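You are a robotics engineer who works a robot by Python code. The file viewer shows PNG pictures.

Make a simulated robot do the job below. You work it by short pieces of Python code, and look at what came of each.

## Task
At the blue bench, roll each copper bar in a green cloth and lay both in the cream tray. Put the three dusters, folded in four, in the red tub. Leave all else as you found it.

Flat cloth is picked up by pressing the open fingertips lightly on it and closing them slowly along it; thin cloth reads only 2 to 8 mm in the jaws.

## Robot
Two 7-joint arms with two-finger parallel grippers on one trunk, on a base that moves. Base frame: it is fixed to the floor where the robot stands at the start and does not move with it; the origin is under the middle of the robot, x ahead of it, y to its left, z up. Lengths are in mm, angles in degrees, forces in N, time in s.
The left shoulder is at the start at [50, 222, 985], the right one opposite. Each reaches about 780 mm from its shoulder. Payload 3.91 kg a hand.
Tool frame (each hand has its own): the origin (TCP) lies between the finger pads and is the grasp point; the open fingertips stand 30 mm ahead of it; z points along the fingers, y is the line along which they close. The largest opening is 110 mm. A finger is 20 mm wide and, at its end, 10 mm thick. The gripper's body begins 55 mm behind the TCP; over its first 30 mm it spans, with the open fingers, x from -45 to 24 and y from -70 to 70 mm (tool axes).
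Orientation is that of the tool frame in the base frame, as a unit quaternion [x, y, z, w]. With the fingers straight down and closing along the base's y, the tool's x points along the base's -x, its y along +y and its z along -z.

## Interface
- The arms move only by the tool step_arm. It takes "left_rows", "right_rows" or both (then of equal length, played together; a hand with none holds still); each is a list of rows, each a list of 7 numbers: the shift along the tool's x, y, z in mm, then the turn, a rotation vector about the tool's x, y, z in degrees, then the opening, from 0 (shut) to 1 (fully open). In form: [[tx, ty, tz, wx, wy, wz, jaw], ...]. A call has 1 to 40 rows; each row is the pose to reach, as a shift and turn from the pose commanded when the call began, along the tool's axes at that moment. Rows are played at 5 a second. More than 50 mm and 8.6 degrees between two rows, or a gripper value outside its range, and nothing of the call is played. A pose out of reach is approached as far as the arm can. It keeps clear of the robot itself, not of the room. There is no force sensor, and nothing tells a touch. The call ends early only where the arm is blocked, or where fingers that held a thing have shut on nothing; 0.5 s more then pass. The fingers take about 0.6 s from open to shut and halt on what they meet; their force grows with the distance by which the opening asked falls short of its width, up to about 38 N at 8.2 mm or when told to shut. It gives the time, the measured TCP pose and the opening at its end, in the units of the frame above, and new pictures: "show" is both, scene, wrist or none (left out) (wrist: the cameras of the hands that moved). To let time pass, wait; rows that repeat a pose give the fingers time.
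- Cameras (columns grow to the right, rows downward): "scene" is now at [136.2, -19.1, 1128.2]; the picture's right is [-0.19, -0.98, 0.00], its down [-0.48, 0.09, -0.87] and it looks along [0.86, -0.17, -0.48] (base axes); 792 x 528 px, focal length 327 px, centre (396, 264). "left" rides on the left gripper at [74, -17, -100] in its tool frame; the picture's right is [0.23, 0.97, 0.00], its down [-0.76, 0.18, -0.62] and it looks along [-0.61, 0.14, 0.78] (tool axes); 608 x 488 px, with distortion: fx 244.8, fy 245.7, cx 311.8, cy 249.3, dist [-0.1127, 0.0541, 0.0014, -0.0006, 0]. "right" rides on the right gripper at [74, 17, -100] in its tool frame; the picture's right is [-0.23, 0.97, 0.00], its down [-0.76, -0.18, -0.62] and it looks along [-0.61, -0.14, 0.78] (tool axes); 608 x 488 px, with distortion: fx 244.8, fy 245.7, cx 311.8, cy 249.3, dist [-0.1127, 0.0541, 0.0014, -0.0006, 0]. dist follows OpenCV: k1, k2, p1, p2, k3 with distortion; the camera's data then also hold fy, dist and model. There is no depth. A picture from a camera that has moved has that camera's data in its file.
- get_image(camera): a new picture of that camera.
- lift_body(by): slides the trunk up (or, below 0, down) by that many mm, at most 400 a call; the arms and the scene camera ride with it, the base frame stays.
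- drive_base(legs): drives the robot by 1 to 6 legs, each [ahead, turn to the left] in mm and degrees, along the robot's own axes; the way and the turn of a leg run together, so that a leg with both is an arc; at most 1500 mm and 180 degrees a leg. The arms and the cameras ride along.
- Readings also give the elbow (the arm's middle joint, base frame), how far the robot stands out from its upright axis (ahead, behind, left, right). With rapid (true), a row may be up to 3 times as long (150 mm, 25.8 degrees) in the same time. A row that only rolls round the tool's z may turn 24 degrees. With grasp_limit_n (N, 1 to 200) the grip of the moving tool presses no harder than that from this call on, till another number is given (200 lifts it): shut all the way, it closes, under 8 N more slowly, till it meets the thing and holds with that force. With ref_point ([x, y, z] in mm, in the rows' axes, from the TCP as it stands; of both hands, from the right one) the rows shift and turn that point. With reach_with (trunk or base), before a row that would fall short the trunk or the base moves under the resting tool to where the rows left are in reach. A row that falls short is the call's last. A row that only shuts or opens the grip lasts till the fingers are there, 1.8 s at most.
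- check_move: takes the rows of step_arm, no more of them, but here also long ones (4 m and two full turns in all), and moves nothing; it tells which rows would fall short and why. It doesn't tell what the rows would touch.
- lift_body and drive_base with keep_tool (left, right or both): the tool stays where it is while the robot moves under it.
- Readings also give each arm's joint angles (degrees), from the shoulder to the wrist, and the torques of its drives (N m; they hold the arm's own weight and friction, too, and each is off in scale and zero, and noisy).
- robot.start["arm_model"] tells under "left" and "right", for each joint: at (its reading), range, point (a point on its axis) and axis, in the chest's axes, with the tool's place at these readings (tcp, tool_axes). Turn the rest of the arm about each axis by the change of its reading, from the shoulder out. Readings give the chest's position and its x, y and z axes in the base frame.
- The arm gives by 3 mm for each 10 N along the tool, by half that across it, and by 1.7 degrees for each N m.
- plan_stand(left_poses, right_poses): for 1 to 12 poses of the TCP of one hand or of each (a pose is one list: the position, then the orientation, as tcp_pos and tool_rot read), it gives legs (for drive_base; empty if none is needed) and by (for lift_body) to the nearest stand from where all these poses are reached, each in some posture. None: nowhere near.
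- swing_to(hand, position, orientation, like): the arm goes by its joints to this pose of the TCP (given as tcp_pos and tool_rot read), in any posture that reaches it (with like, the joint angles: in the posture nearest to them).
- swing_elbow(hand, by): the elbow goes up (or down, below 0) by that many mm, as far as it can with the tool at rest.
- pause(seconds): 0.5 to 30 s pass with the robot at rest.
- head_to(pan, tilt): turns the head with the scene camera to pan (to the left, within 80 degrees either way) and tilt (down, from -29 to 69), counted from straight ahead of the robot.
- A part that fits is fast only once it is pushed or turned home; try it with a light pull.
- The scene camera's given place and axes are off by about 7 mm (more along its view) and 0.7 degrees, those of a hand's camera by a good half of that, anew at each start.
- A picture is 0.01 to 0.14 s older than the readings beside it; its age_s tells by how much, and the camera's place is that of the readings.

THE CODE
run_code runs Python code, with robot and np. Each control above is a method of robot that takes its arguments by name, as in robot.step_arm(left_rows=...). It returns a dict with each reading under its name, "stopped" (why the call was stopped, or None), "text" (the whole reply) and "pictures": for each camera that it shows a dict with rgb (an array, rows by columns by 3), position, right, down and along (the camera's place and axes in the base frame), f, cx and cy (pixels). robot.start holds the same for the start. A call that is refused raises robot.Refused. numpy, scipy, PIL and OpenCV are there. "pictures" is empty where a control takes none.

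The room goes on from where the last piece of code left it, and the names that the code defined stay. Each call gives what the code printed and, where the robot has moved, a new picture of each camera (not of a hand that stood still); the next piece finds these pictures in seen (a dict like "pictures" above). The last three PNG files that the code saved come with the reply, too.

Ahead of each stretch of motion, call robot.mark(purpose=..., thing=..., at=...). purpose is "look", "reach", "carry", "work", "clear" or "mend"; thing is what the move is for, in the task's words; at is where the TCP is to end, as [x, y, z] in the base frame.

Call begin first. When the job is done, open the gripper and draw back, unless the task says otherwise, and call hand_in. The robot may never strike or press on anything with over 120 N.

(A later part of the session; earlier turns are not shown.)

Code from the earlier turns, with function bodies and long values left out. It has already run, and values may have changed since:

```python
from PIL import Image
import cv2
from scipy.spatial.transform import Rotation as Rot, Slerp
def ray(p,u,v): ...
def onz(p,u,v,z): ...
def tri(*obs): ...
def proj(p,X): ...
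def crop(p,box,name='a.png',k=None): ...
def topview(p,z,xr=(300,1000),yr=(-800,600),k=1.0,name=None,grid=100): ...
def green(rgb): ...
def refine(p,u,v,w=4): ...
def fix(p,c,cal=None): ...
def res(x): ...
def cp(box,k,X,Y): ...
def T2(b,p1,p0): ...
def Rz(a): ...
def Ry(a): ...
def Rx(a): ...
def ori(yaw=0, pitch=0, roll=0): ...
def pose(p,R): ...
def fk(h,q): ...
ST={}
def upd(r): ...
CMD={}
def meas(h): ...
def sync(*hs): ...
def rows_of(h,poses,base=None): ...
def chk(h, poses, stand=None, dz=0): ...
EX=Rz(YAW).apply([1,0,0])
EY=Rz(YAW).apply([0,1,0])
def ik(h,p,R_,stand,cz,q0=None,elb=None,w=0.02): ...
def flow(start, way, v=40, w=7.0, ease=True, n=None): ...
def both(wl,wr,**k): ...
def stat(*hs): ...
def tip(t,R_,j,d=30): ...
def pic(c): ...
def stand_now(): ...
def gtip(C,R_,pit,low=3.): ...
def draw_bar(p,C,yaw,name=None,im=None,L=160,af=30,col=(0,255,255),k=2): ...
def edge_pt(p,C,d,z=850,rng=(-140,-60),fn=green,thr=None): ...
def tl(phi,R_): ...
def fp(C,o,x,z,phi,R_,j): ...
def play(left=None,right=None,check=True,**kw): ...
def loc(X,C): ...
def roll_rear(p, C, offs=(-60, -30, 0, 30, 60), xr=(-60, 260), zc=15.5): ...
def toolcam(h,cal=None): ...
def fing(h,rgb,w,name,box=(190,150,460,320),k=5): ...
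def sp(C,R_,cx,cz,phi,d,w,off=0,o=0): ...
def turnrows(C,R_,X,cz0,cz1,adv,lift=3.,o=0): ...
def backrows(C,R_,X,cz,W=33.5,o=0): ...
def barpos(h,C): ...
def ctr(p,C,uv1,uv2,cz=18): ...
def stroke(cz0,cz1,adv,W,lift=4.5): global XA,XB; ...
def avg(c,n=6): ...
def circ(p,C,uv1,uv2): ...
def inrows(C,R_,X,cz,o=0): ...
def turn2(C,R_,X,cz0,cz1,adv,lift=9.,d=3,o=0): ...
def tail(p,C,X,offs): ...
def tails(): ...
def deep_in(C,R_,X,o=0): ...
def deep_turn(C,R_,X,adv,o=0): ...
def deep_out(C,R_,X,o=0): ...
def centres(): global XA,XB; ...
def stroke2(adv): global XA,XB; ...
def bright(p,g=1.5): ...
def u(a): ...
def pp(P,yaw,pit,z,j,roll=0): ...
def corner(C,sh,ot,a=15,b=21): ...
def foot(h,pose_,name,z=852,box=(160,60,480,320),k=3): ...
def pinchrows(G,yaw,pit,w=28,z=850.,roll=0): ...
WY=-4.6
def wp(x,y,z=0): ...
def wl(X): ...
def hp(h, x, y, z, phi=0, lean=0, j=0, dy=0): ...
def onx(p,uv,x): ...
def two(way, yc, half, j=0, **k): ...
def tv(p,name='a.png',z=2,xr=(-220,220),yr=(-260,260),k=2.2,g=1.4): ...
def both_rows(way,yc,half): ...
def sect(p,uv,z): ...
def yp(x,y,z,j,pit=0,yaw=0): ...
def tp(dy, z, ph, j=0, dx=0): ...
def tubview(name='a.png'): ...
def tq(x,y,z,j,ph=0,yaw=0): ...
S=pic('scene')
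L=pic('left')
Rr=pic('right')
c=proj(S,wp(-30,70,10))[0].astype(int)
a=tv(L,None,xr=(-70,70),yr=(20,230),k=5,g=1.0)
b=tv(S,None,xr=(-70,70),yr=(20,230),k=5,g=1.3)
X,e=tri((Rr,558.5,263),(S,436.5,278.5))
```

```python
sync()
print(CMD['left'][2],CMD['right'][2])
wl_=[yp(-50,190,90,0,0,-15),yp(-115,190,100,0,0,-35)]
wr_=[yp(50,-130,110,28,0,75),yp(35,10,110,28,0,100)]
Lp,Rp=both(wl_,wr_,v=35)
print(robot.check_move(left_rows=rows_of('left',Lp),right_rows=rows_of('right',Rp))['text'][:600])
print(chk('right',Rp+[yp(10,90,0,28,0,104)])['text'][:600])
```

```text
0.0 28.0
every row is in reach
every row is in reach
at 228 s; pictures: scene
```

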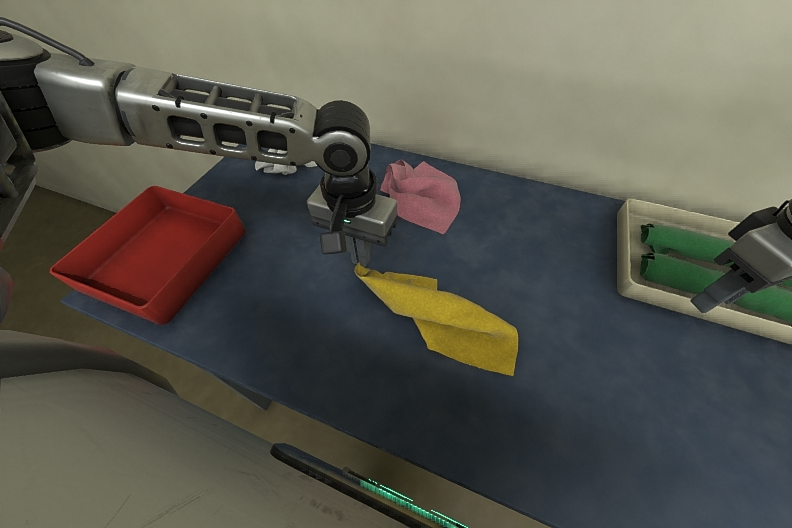

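```python
robot.mark(purpose='mend',thing='yellow duster',at=[float(v) for v in Lp[-1][0]])
play(Lp,Rp);stat()
S=pic('scene');Rr=pic('right');L=pic('left')
tv(S,'a.png',xr=(-200,120),yr=(-120,280),k=3)
tv(Rr,'b.png',xr=(-200,120),yr=(-120,280),k=3,g=1.2)
```

```text
left t 230.1 tcp [500.6  37.2 980.9] err [-0.  -1.4  0.9] [ 0.1 -0.   0.2] w 2.2 q [88, 59, -102, 140, 79, -82, 47] chest z 1222.5
right t 230.1 tcp [ 636.  -152.5  989.7] err [ 0.3  0.3 -0.3] [-0.  -0.  -0.2] w 29.5 q [94, 10, -104, 88, 95, -78, -24] chest z 1222.5
left t 230.1 tcp [500.6  37.2 980.9] err [-0.  -1.4  0.9] [ 0.1 -0.   0.2] w 2.2 q [88, 59, -102, 140, 79, -82, 47] chest z 1222.5
right t 230.1 tcp [ 636.  -152.5  989.7] err [ 0.3  0.3 -0.3] [-0.  -0.  -0.2] w 29.5 q [94, 10, -104, 88, 95, -78, -24] chest z 1222.5
at 230 s; pictures: scene, right, left, a.png, b.png
```

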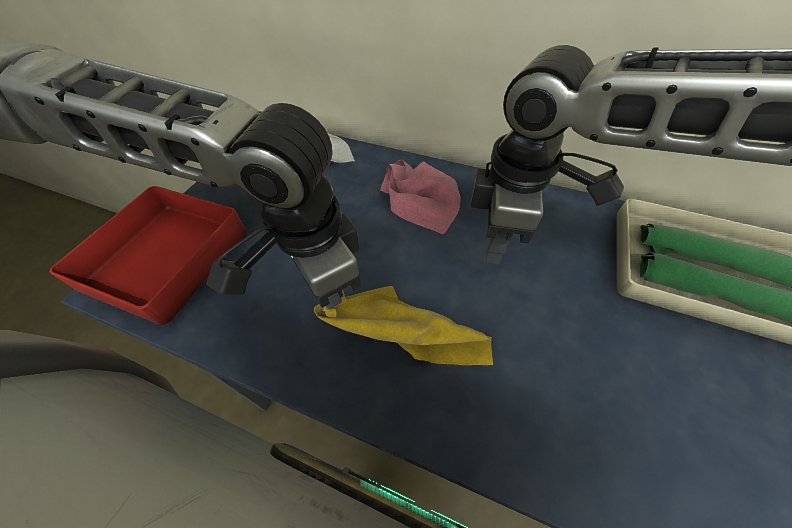

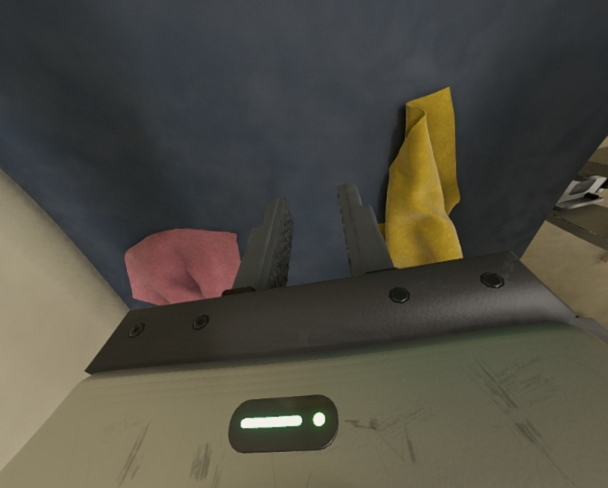

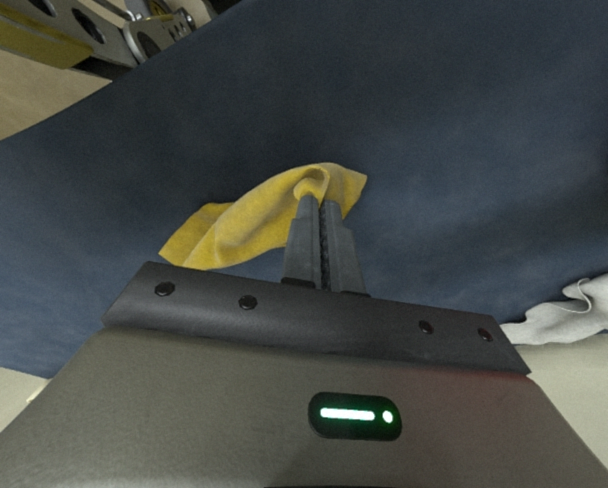

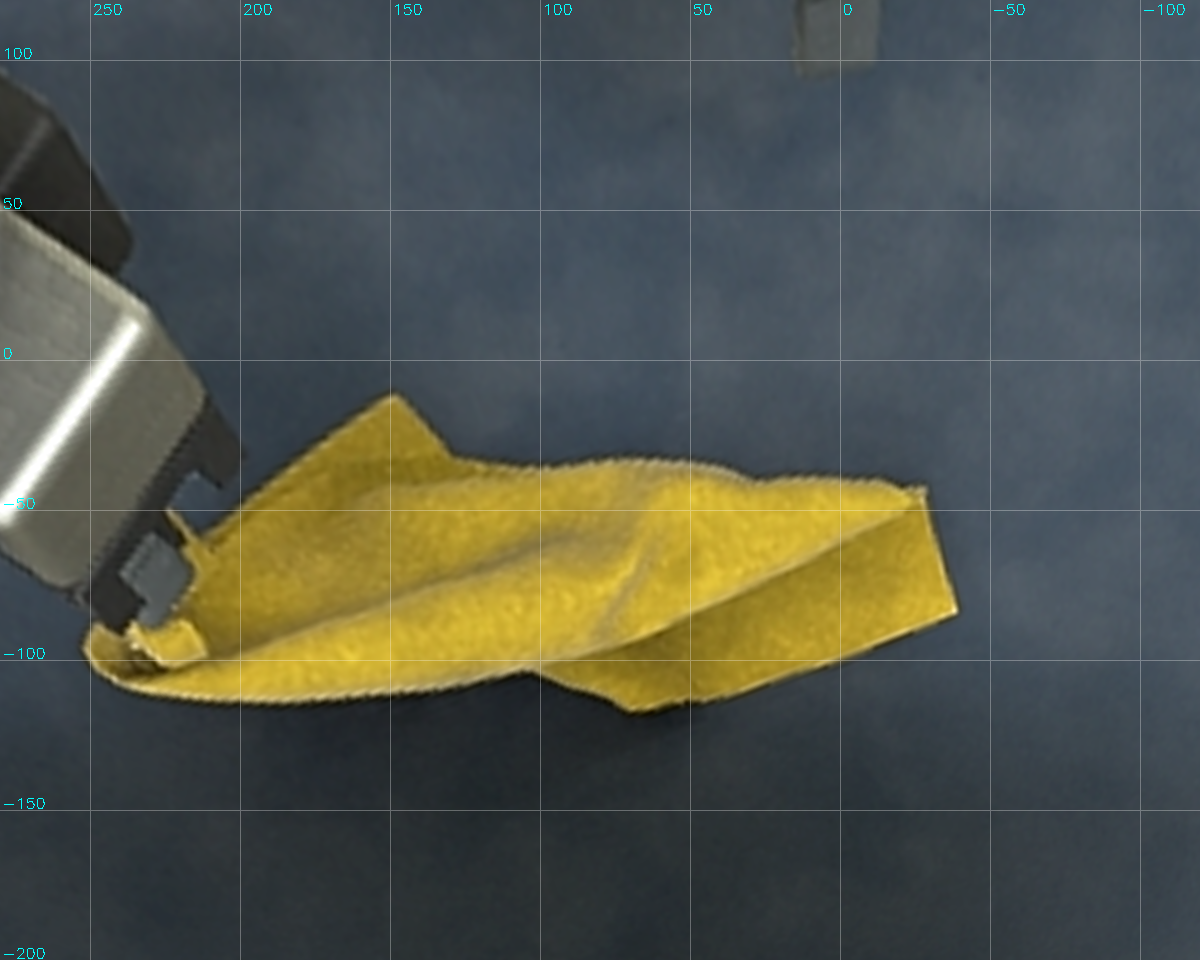

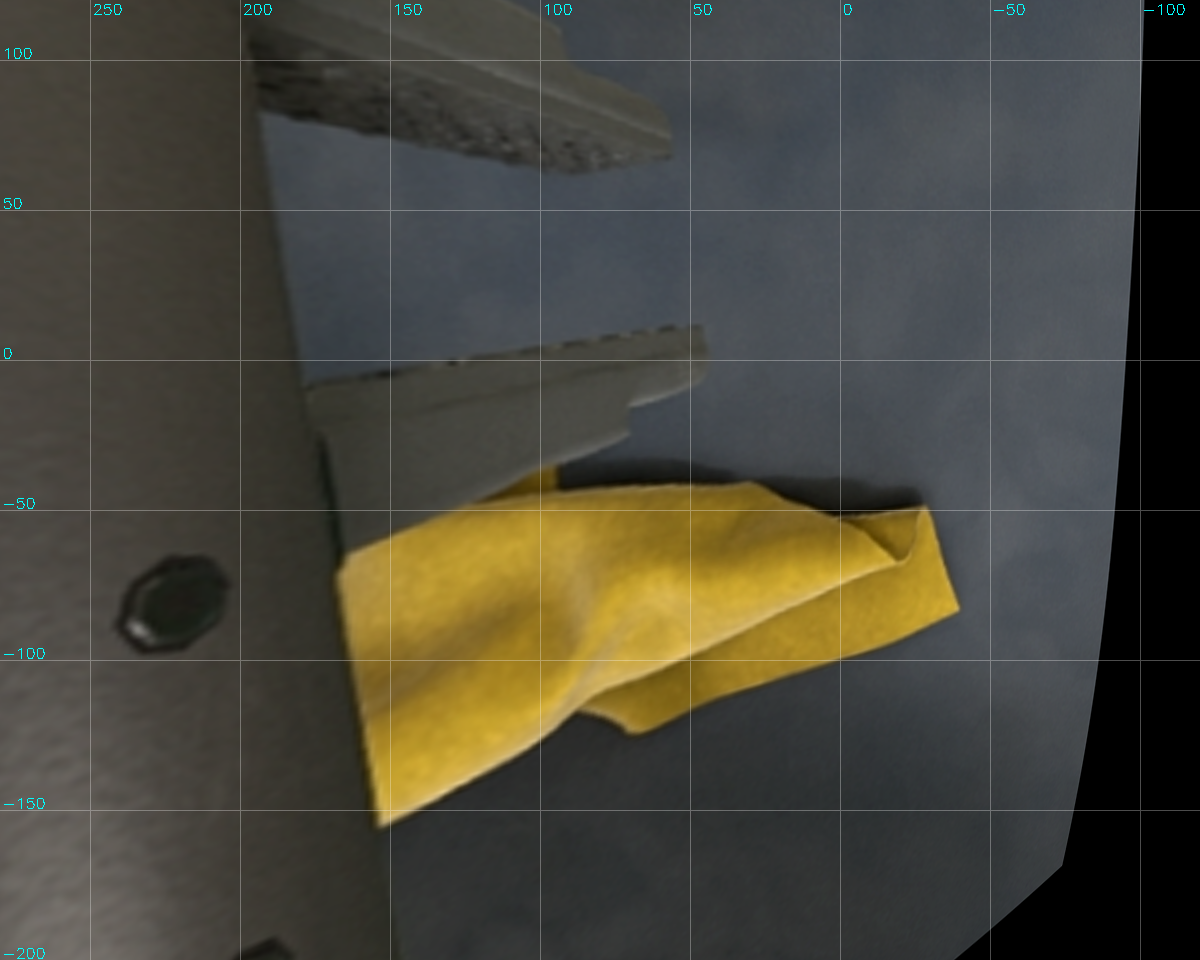

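```python
crop(bright(S,1.3),(300,270,510,380),'a.png',7)
crop(bright(L,1.3),(140,140,390,290),'b.png',6)
crop(bright(Rr,1.3),(360,70,480,290),'c.png',5)
```

```text
at 230 s; pictures: a.png, b.png, c.png
```

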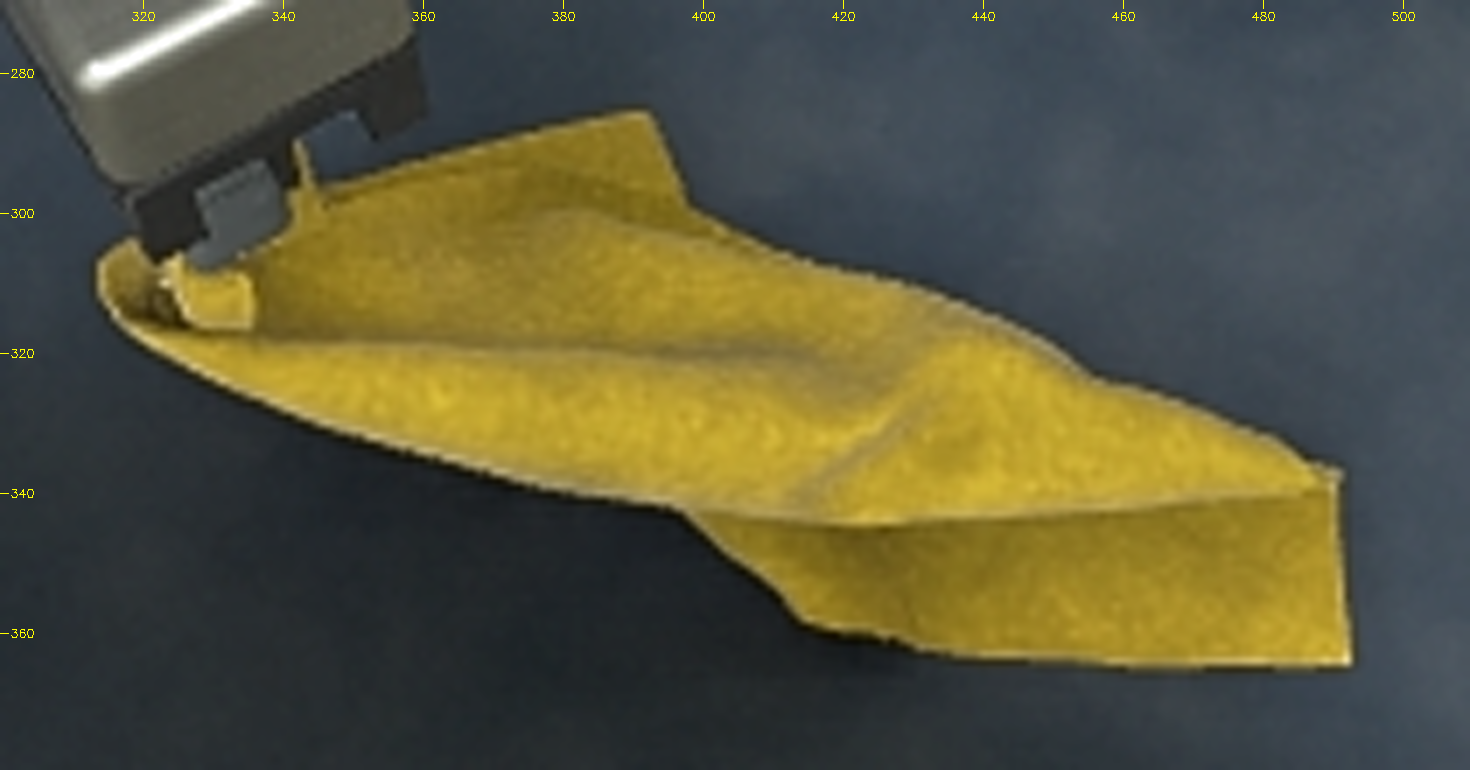

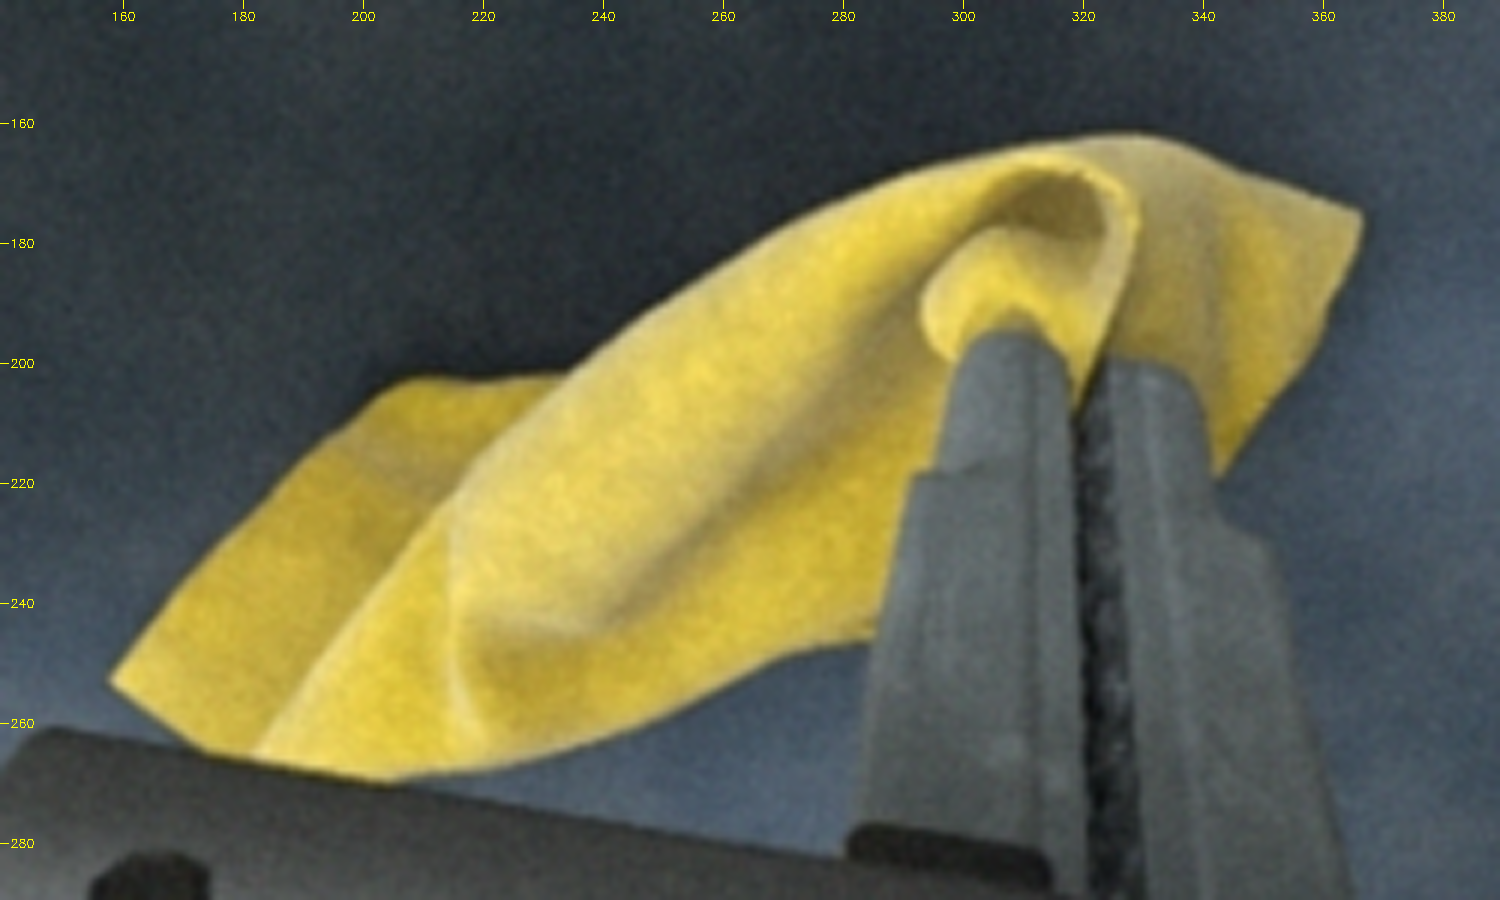

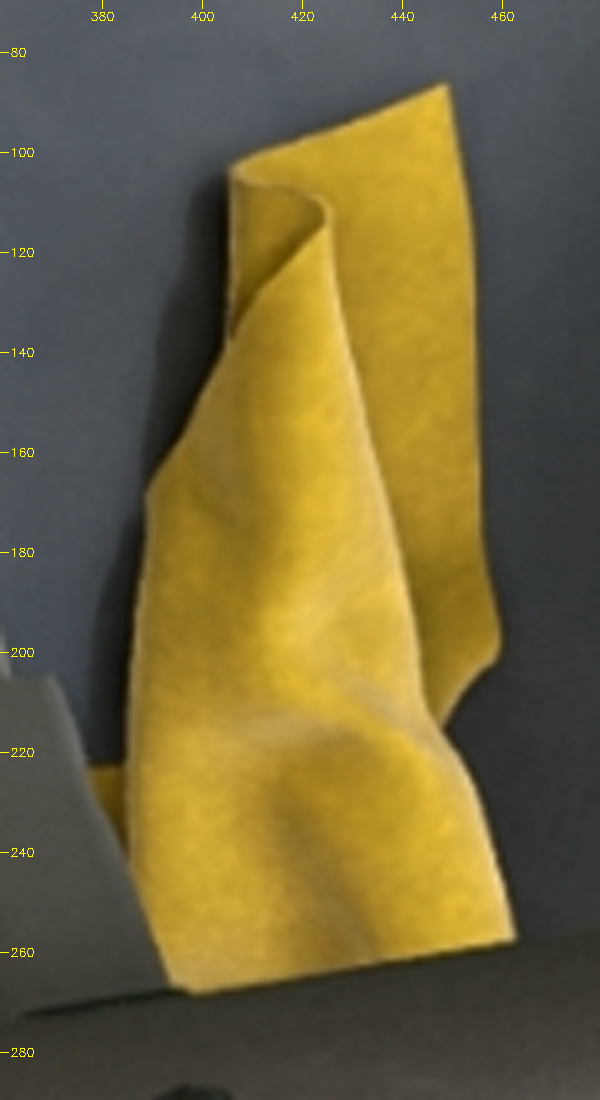

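```python
for n,(p,uu,vv) in dict(Sc=(S,392,285.5),Se=(S,346,297),Sf=(S,397.5,299),Lc=(L,366,175),Le=(L,343,219),R1=(Rr,376,222.5),R2=(Rr,385,222.5)).items():
    print(n,[wl(onz(p,uu,vv,850+z)).round(0).tolist() for z in(1,20,40)])
for z in(1,20,40):
    X=onz(S,392,285.5,850+z);print(z,proj(Rr,X),proj(L,X))
X=onz(L,366,175,851);print(proj(S,X),proj(Rr,X))
X=onz(Rr,376,222.5,851);print(proj(S,X),proj(L,X))
crop(bright(Rr,1.8),(340,190,420,280),'c.png',10)
```

```text
Sc [[-11.0, 148.0, 1.0], [-22.0, 143.0, 20.0], [-33.0, 138.0, 40.0]]
Se [[-60.0, 212.0, 1.0], [-69.0, 204.0, 20.0], [-78.0, 196.0, 40.0]]
Sf [[-32.0, 130.0, 1.0], [-42.0, 126.0, 20.0], [-53.0, 121.0, 40.0]]
Lc [[-81.0, 233.0, 1.0], [-90.0, 231.0, 20.0], [-99.0, 230.0, 40.0]]
Le [[-41.0, 196.0, 1.0], [-53.0, 198.0, 20.0], [-65.0, 199.0, 40.0]]
R1 [[-34.0, 94.0, 1.0], [-29.0, 82.0, 20.0], [-24.0, 69.0, 40.0]]
R2 [[-45.0, 95.0, 1.0], [-39.0, 83.0, 20.0], [-33.0, 70.0, 40.0]]
1 [[353.9 258.7]] [[313.2 250.9]]
20 [[365.  265.6]] [[305.8 255.7]]
40 [[378.1 273.7]] [[296.9 261.6]]
[[328.6 303.7]] [[397.5 299. ]]
[[417.3 306.8]] [[265.3 249.9]]
at 230 s; pictures: c.png
```

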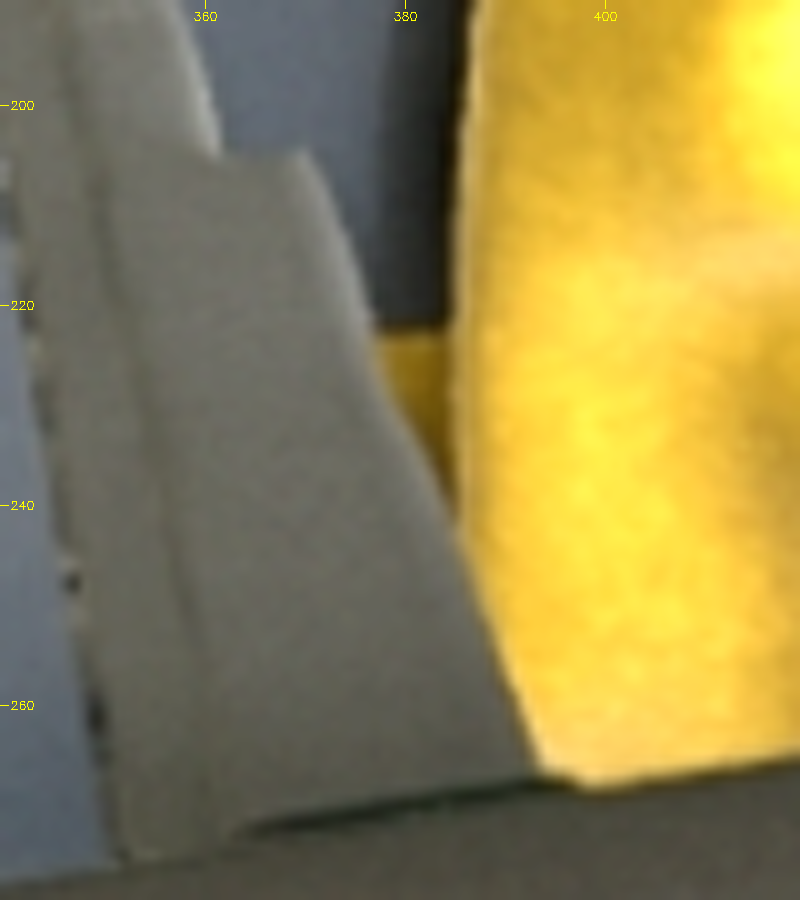

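```python
B=np.array([-11,148.]);G=B+13*u(129.5)[:2]+20*u(220)[:2];print(G)
for pit in(10,20,30):
  for yaw in(130,):
    Lp,Rp=both([yp(-120,192,85,0,35,-35)],[yp(G[0]+22,G[1]+8,45,26,pit,yaw)],v=35)
    Rq=Rp+[yp(G[0],G[1],0,26,pit,yaw)];Lq=Lp+[Lp[-1]]
    print(pit,yaw,len(Lp),robot.check_move(left_rows=rows_of('left',Lq),right_rows=rows_of('right',Rq))['text'][:500])
```

```text
[-34.6 145.2]
10 130 8 left hand would fall short: row 3, 4, 5, 6, 7, 8, 9 (row 3: joint 4 at its end (1 is at the shoulder); short by 7.0 mm and 7.0 degrees; the last pose is in reach with the trunk moved by -300.0 mm; with reach_with the robot looks for a place from which the rows are in reach)
20 130 8 left hand would fall short: row 3, 4, 5, 6, 7, 8, 9 (row 3: joint 4 at its end (1 is at the shoulder); short by 7.0 mm and 7.0 degrees; the last pose is in reach with the trunk moved by -300.0 mm; with reach_with the robot looks for a place from which the rows are in reach)
30 130 9 left hand would fall short: row 3, 4, 5, 6, 7, 8, 9, 10 (row 3: joint 4 at its end (1 is at the shoulder); short by 6.0 mm and 5.0 degrees; the last pose is in reach with the trunk moved by -300.0 mm; with reach_with the robot looks for a place from which the rows are in reach)
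at 230 s; pictures: scene
```

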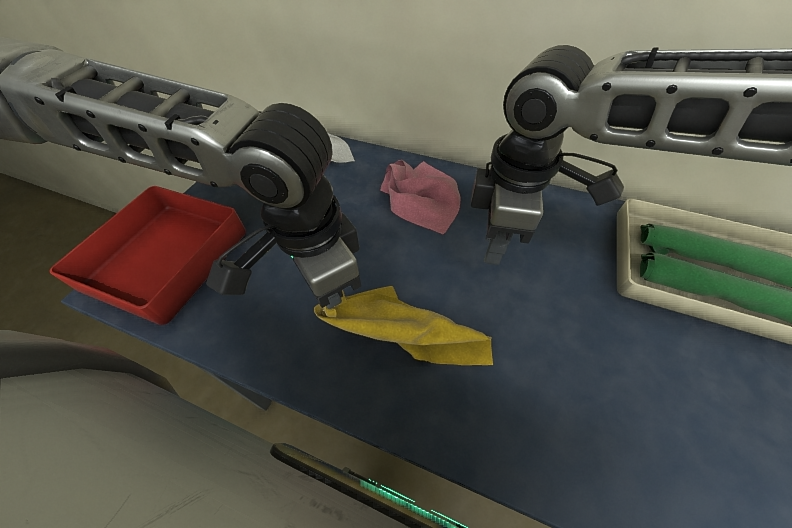

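```python
def q(s): 
    return s if len(s)<300 else s[:300]
def chk2(Lq,Rq):
    n=max(len(Lq),len(Rq));Lq=Lq+[Lq[-1]]*(n-len(Lq));Rq=Rq+[Rq[-1]]*(n-len(Rq))
    idx=np.unique(np.linspace(0,n-1,min(n,40)).round().astype(int))
    return q(robot.check_move(left_rows=rows_of('left',[Lq[i] for i in idx]),right_rows=rows_of('right',[Rq[i] for i in idx]))['text'])
for ph,yl in((30,-35),(30,-60),(25,-80)):
  for pit in(10,22):
    yaw=130
    Lp,Rp=both([tq(-118,195,85,0,ph,yl)],[yp(G[0]+22,G[1]+8,45,26,pit,yaw)],v=35)
    print(ph,yl,pit,len(Lp),chk2(Lp,Rp+[yp(G[0],G[1],0,26,pit,yaw)]))
```

```text
30 -35 10 7 every row is in reach
30 -35 22 8 every row is in reach
30 -60 10 8 every row is in reach
30 -60 22 8 every row is in reach
25 -80 10 10 every row is in reach
25 -80 22 10 every row is in reach
at 230 s; pictures: scene
```

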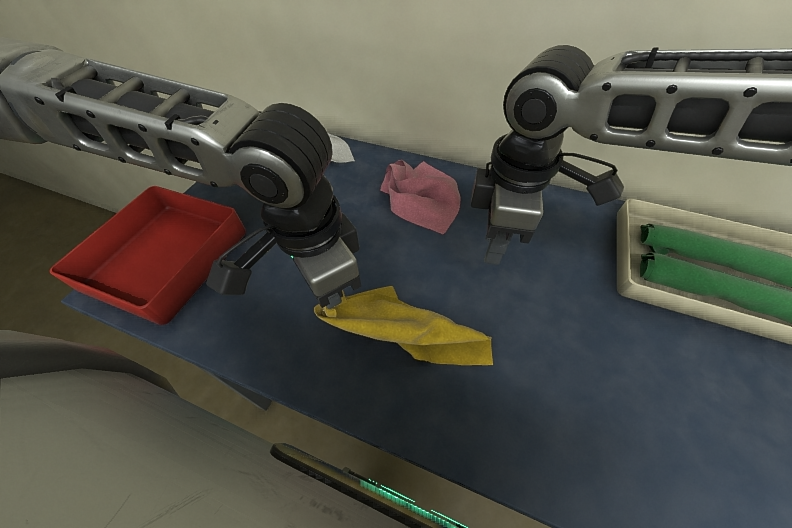

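```python
Lp,Rp=both([tq(-116,192,98,0,30,-45)],[yp(15,110,75,26,6,122),yp(G[0]+18,G[1]+8,40,26,10,130)],v=35)
robot.mark(purpose='reach',thing='yellow duster',at=[float(v) for v in yp(G[0],G[1],0,26,10,130)[0]])
play(Lp,Rp)
Rr=foot('right',yp(G[0],G[1],0,26,10,130),'a.png',box=(160,60,520,300))
S=pic('scene');tv(Rr,'b.png',xr=(-130,50),yr=(30,230),k=5,g=1.3)
crop(bright(S,1.3),(300,220,510,380),'c.png',6)
```

```text
left t 232.0 tcp [501.7  55.1 975. ] err [ 0.7 -0.5  1. ] [-0.  -0.   0.2] w 2.2 q [80, 84, -101, 136, 95, -54, 0] chest z 1223.5
right t 232.0 tcp [599.9 -10.  920.5] err [ 1.1  0.2 -0.8] [-0.2 -0.2 -0.1] w 26.3 q [81, -11, -102, 67, 93, -71, -53] chest z 1223.5
at 232 s; pictures: scene, right, left, a.png, b.png, c.png
```

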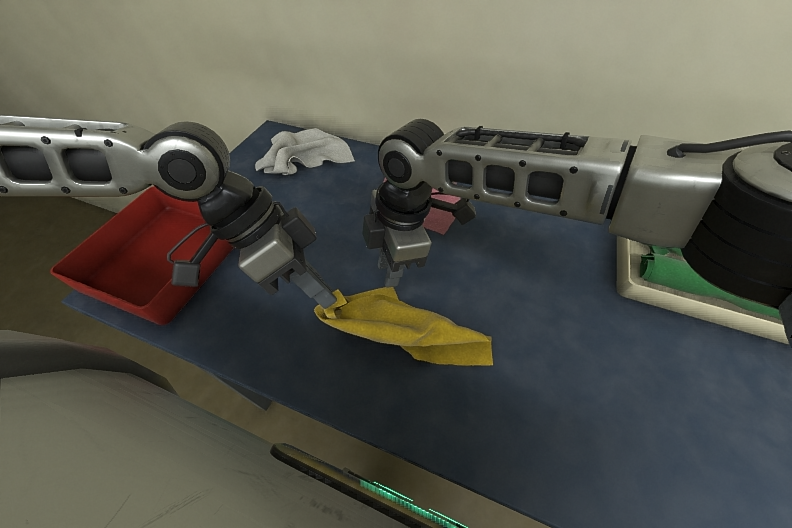

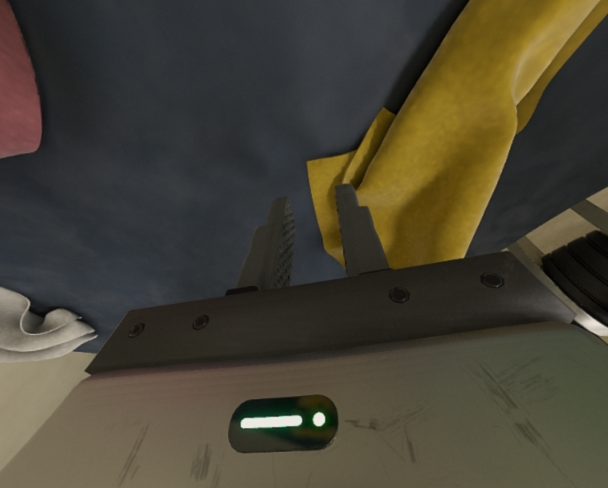

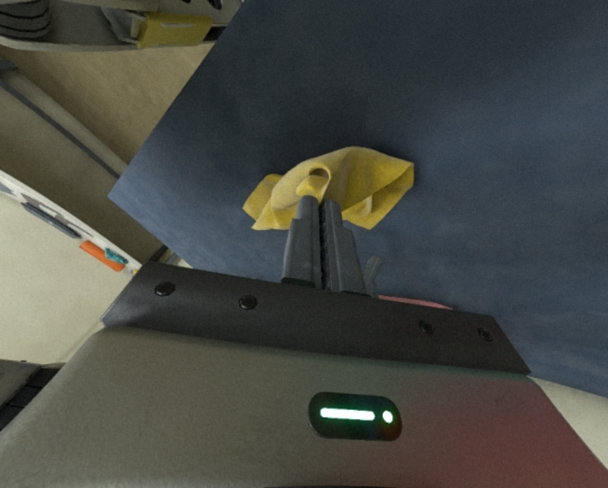

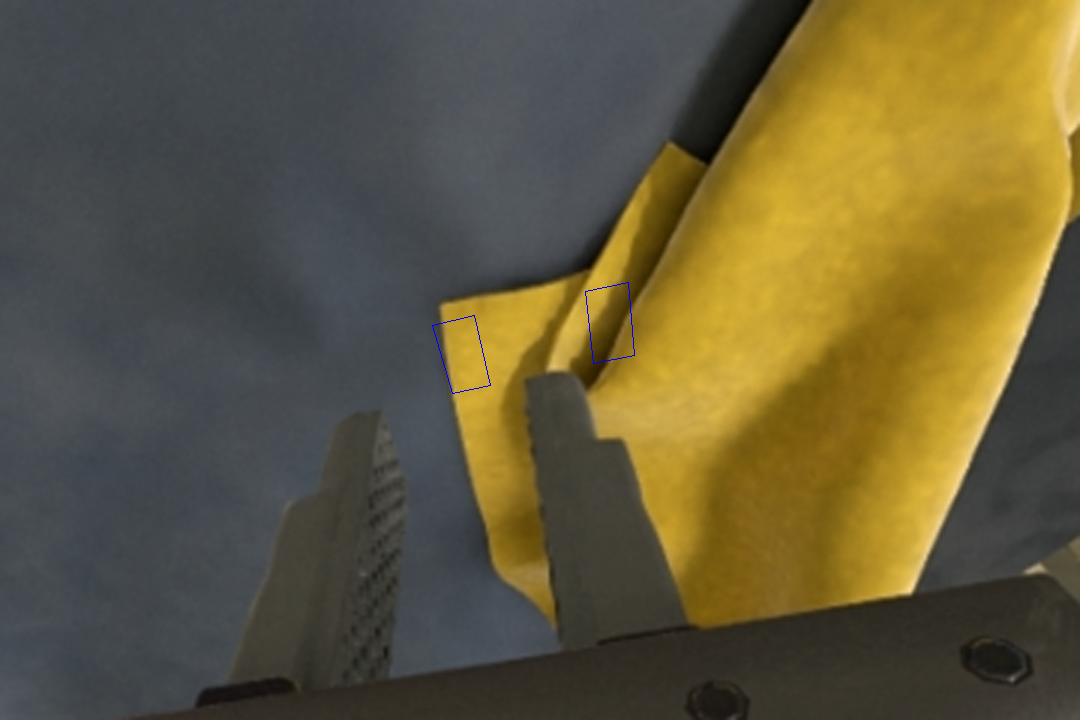

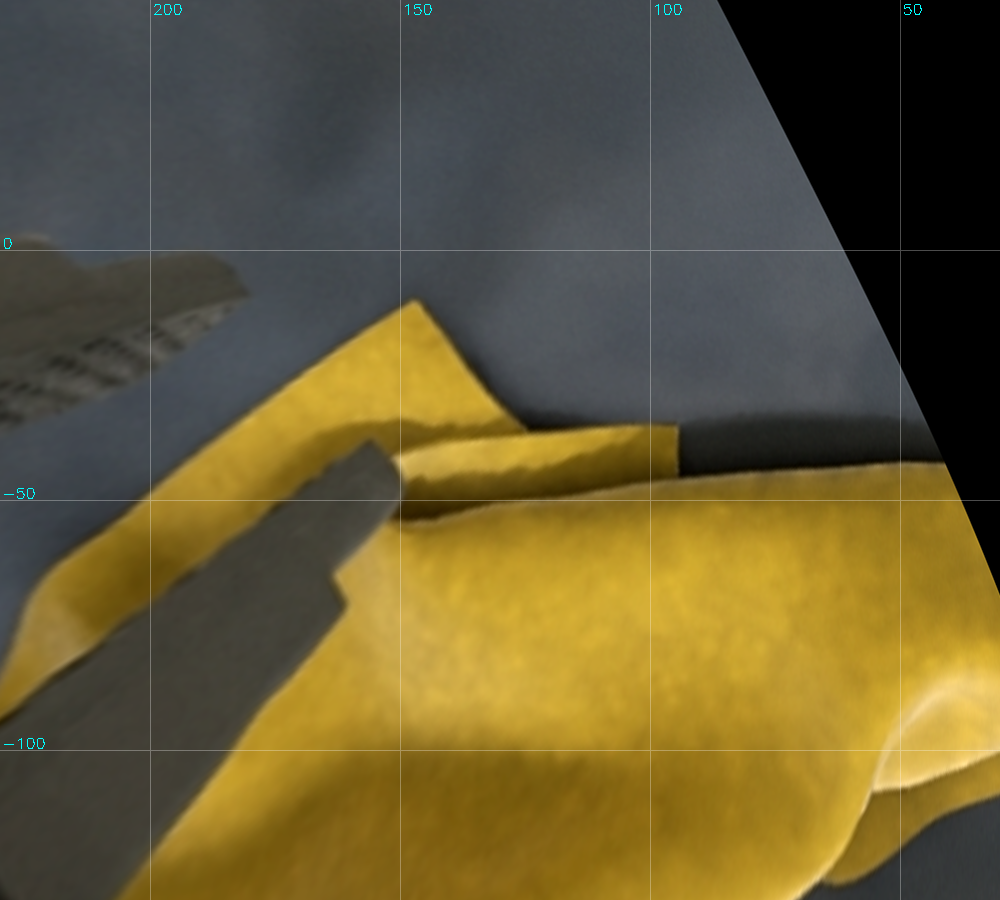

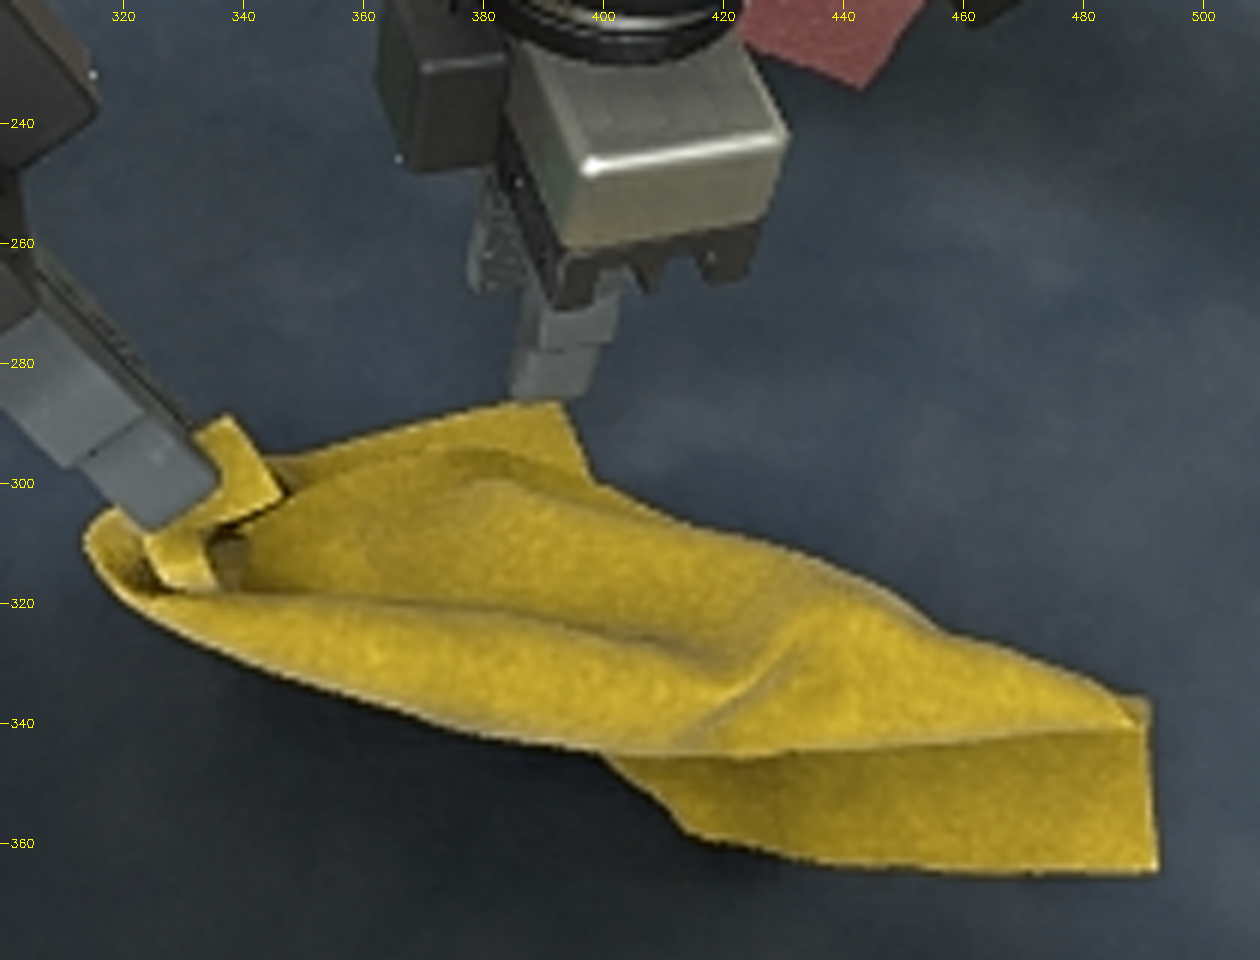

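```python
for k in ST:
    if 'allow' in k: print(k,ST[k])
print([ (j['range']) for j in robot.start['arm_model']['left']['joints']] if 'joints' in robot.start['arm_model']['left'] else robot.start['arm_model']['left'])
def hq(h,x,y,z,phi=0,lean=0,j=0,yaw=None):
    yaw=(-90 if h=='left' else 90) if yaw is None else yaw
    return tip(wp(x,y,z),Rot.from_rotvec(EY*np.radians(phi))*Rot.from_rotvec(-EX*np.radians(lean if h=='left' else -lean))*ori(WY+yaw),j)
for yc in(50,0):
  way=[hq('left',-60,200,200,0,15,0,0),hq('left',20,yc+106,250,-25,0,0,90),hq('left',100,yc+106,220,-25,0,0,90),hq('left',-20,yc+106,100,-10,0,0,90),hq('left',70,yc+106,5,0,0,0,90)]
  P=flow(CMD['left'],way,v=45);print(len(P),q(chk('left',P[:40])['text']))
crop(bright(Rr,1.7),(290,80,440,230),'a.png',7)
L=pic('left');crop(bright(L,1.4),(230,130,430,250),'b.png',7)
```

```text
left joints allow a turn about the tool's z of [170.0, -170.0]
right joints allow a turn about the tool's z of [240.0, -120.0]
{'at': [147.76, 32.25, -104.78, 99.87, 140.17, -99.95, 65.6], 'range': [[-66.0, 170.0], [-23.0, 147.0], [-147.0, 147.0], [2.0, 144.0], [-164.0, 164.0], [-115.0, 115.0], [-172.0, 172.0]], 'point': [[50.0, 157.8, 0.0], [50.0, 222.2, 0.0], [90.3, 269.9, 63.9], [194.1, 364.7, 218.9], [242.1, 289.7, 250.0], [321.7, 114.0, 283.9], [321.7, 114.0, 228.9]], 'axis': [[0.0, -1.0, 0.0], [-0.8458, 0.0, 0.5334], [-0.4512, -0.5335, -0.7154], [0.7452, 0.2158, -0.6309], [-0.4064, 0.8972, -0.1732], [-0.9109, -0.4126, 0.0001], [0.0, 0.0004, 1.0]], 'slides': [False, False, False, False, False, False, False], 'tcp': [321.7, 113.9, 93.9], 'tool_axes': [[-1.0, 0.0005, 0.0], [0.0005, 1.0, -0.0004], [0.0, -0.0004, -1.0]]}
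35 left hand would fall short: row 19, 20, 21, 22, 23, 24, 25, 26, 27, 28, 29, 30, 31, 32, 33, 34, 35 (row 19: the arm would meet the other arm; short by 6.0 mm and 5.0 degrees; the last pose is in reach with the trunk moved by -250.0 mm; with reach_with the robot looks for a place from which the rows 
35 left hand would fall short: row 16, 17, 18, 19, 20, 21, 22, 23, 24, 25, 26, 27, 28, 29, 30, 31, 32, 33, 34, 35 (row 16: the arm would meet the other arm; short by 7.0 mm and 4.0 degrees; the last pose is in reach with the trunk moved by -250.0 mm; with reach_with the robot looks for a place from whi
at 232 s; pictures: scene, a.png, b.png
```

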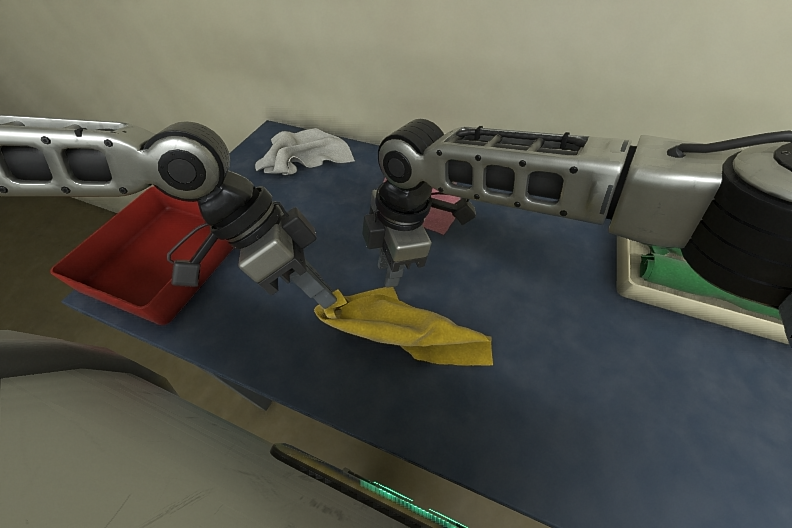

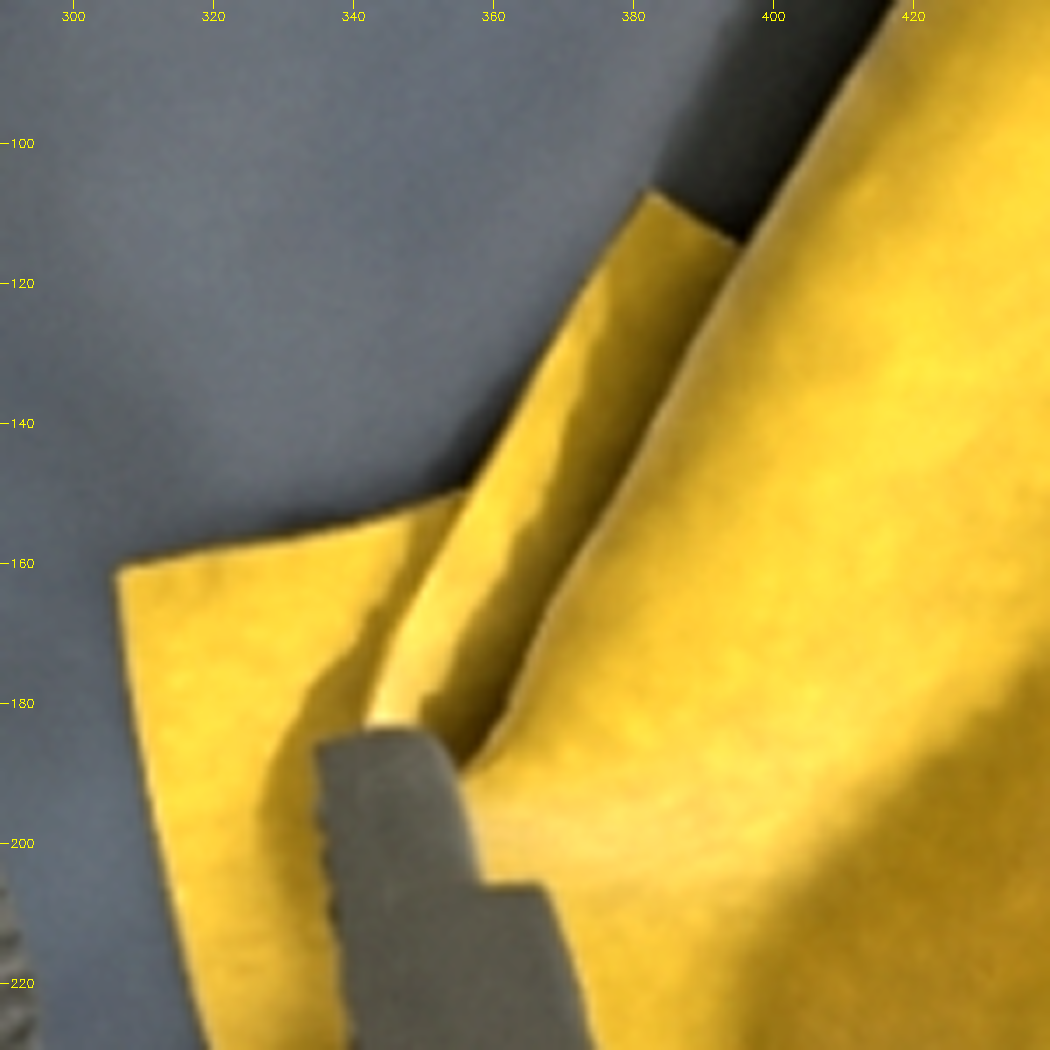

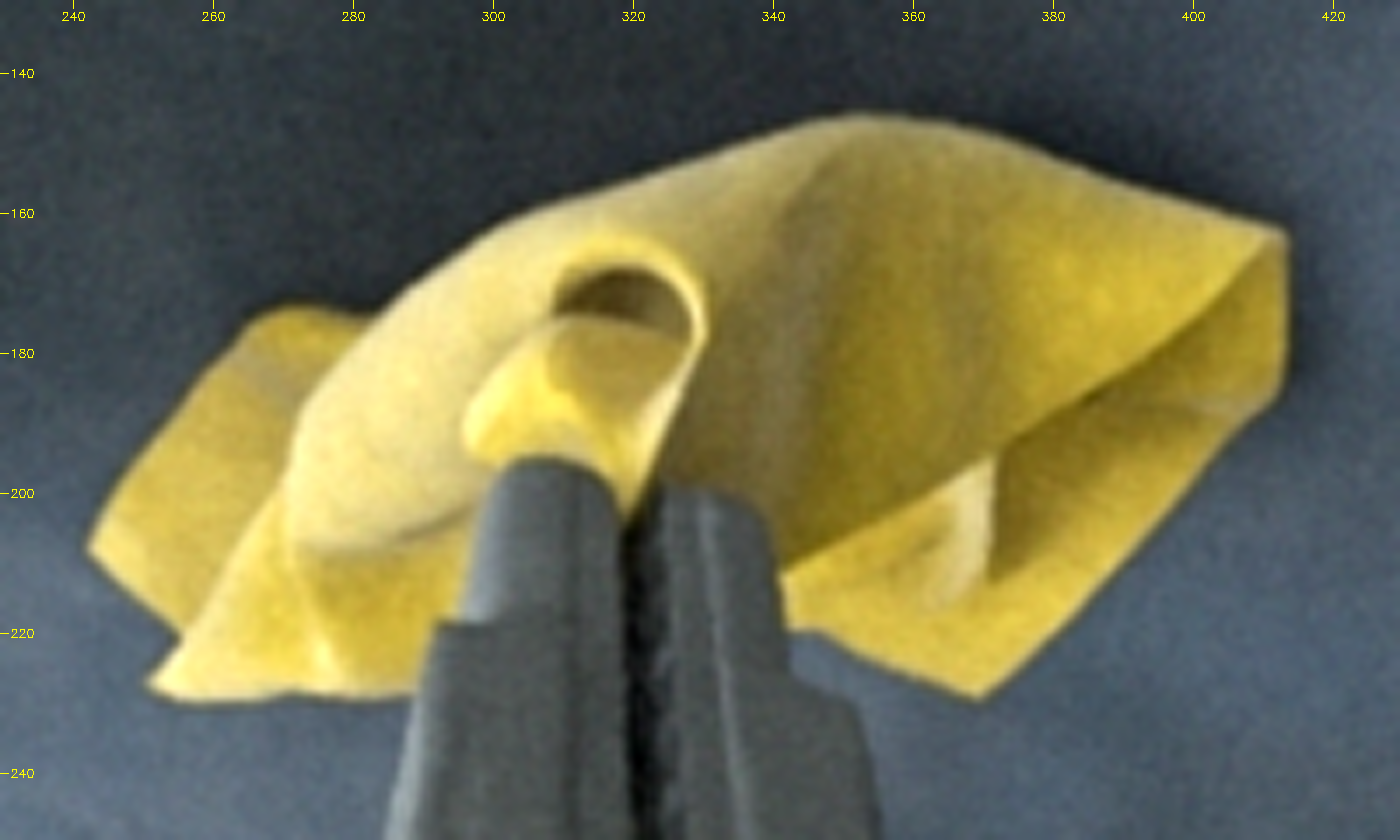

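```python
B=np.array([-10.2,147.])
def bp(c,z,j,roll=0,a=11,pit=2):
    P=B+a*u(127)[:2]+c*u(217)[:2]
    return tip(wp(P[0],P[1],z),ori(WY+127,pit,roll),j)
Rp=flow(CMD['right'],[bp(11,18,4,1.5),bp(14,6,4,1.5)],v=14,ease=False)+[bp(14.5,1.5,4,1.5),bp(14.5,.6,4,1.5),bp(14.5,.6,4,1.5),bp(17.5,.6,11,1.5),bp(21,.6,18,1.5),bp(24.5,.6,25,1.5),bp(24.5,0.2,25,0)]
play(right=Rp)
Rr=pic('right');crop(bright(Rr,1.6),(220,90,440,280),'a.png',5)
```

```text
right t 234.6 tcp [577.1 -17.  882.3] err [1.5 0.4 2.1] [ 0.1  0.  -0.3] w 25.2 q [80, -14, -109, 71, 88, -69, -41] chest z 1223.3
at 235 s; pictures: scene, right, a.png
```

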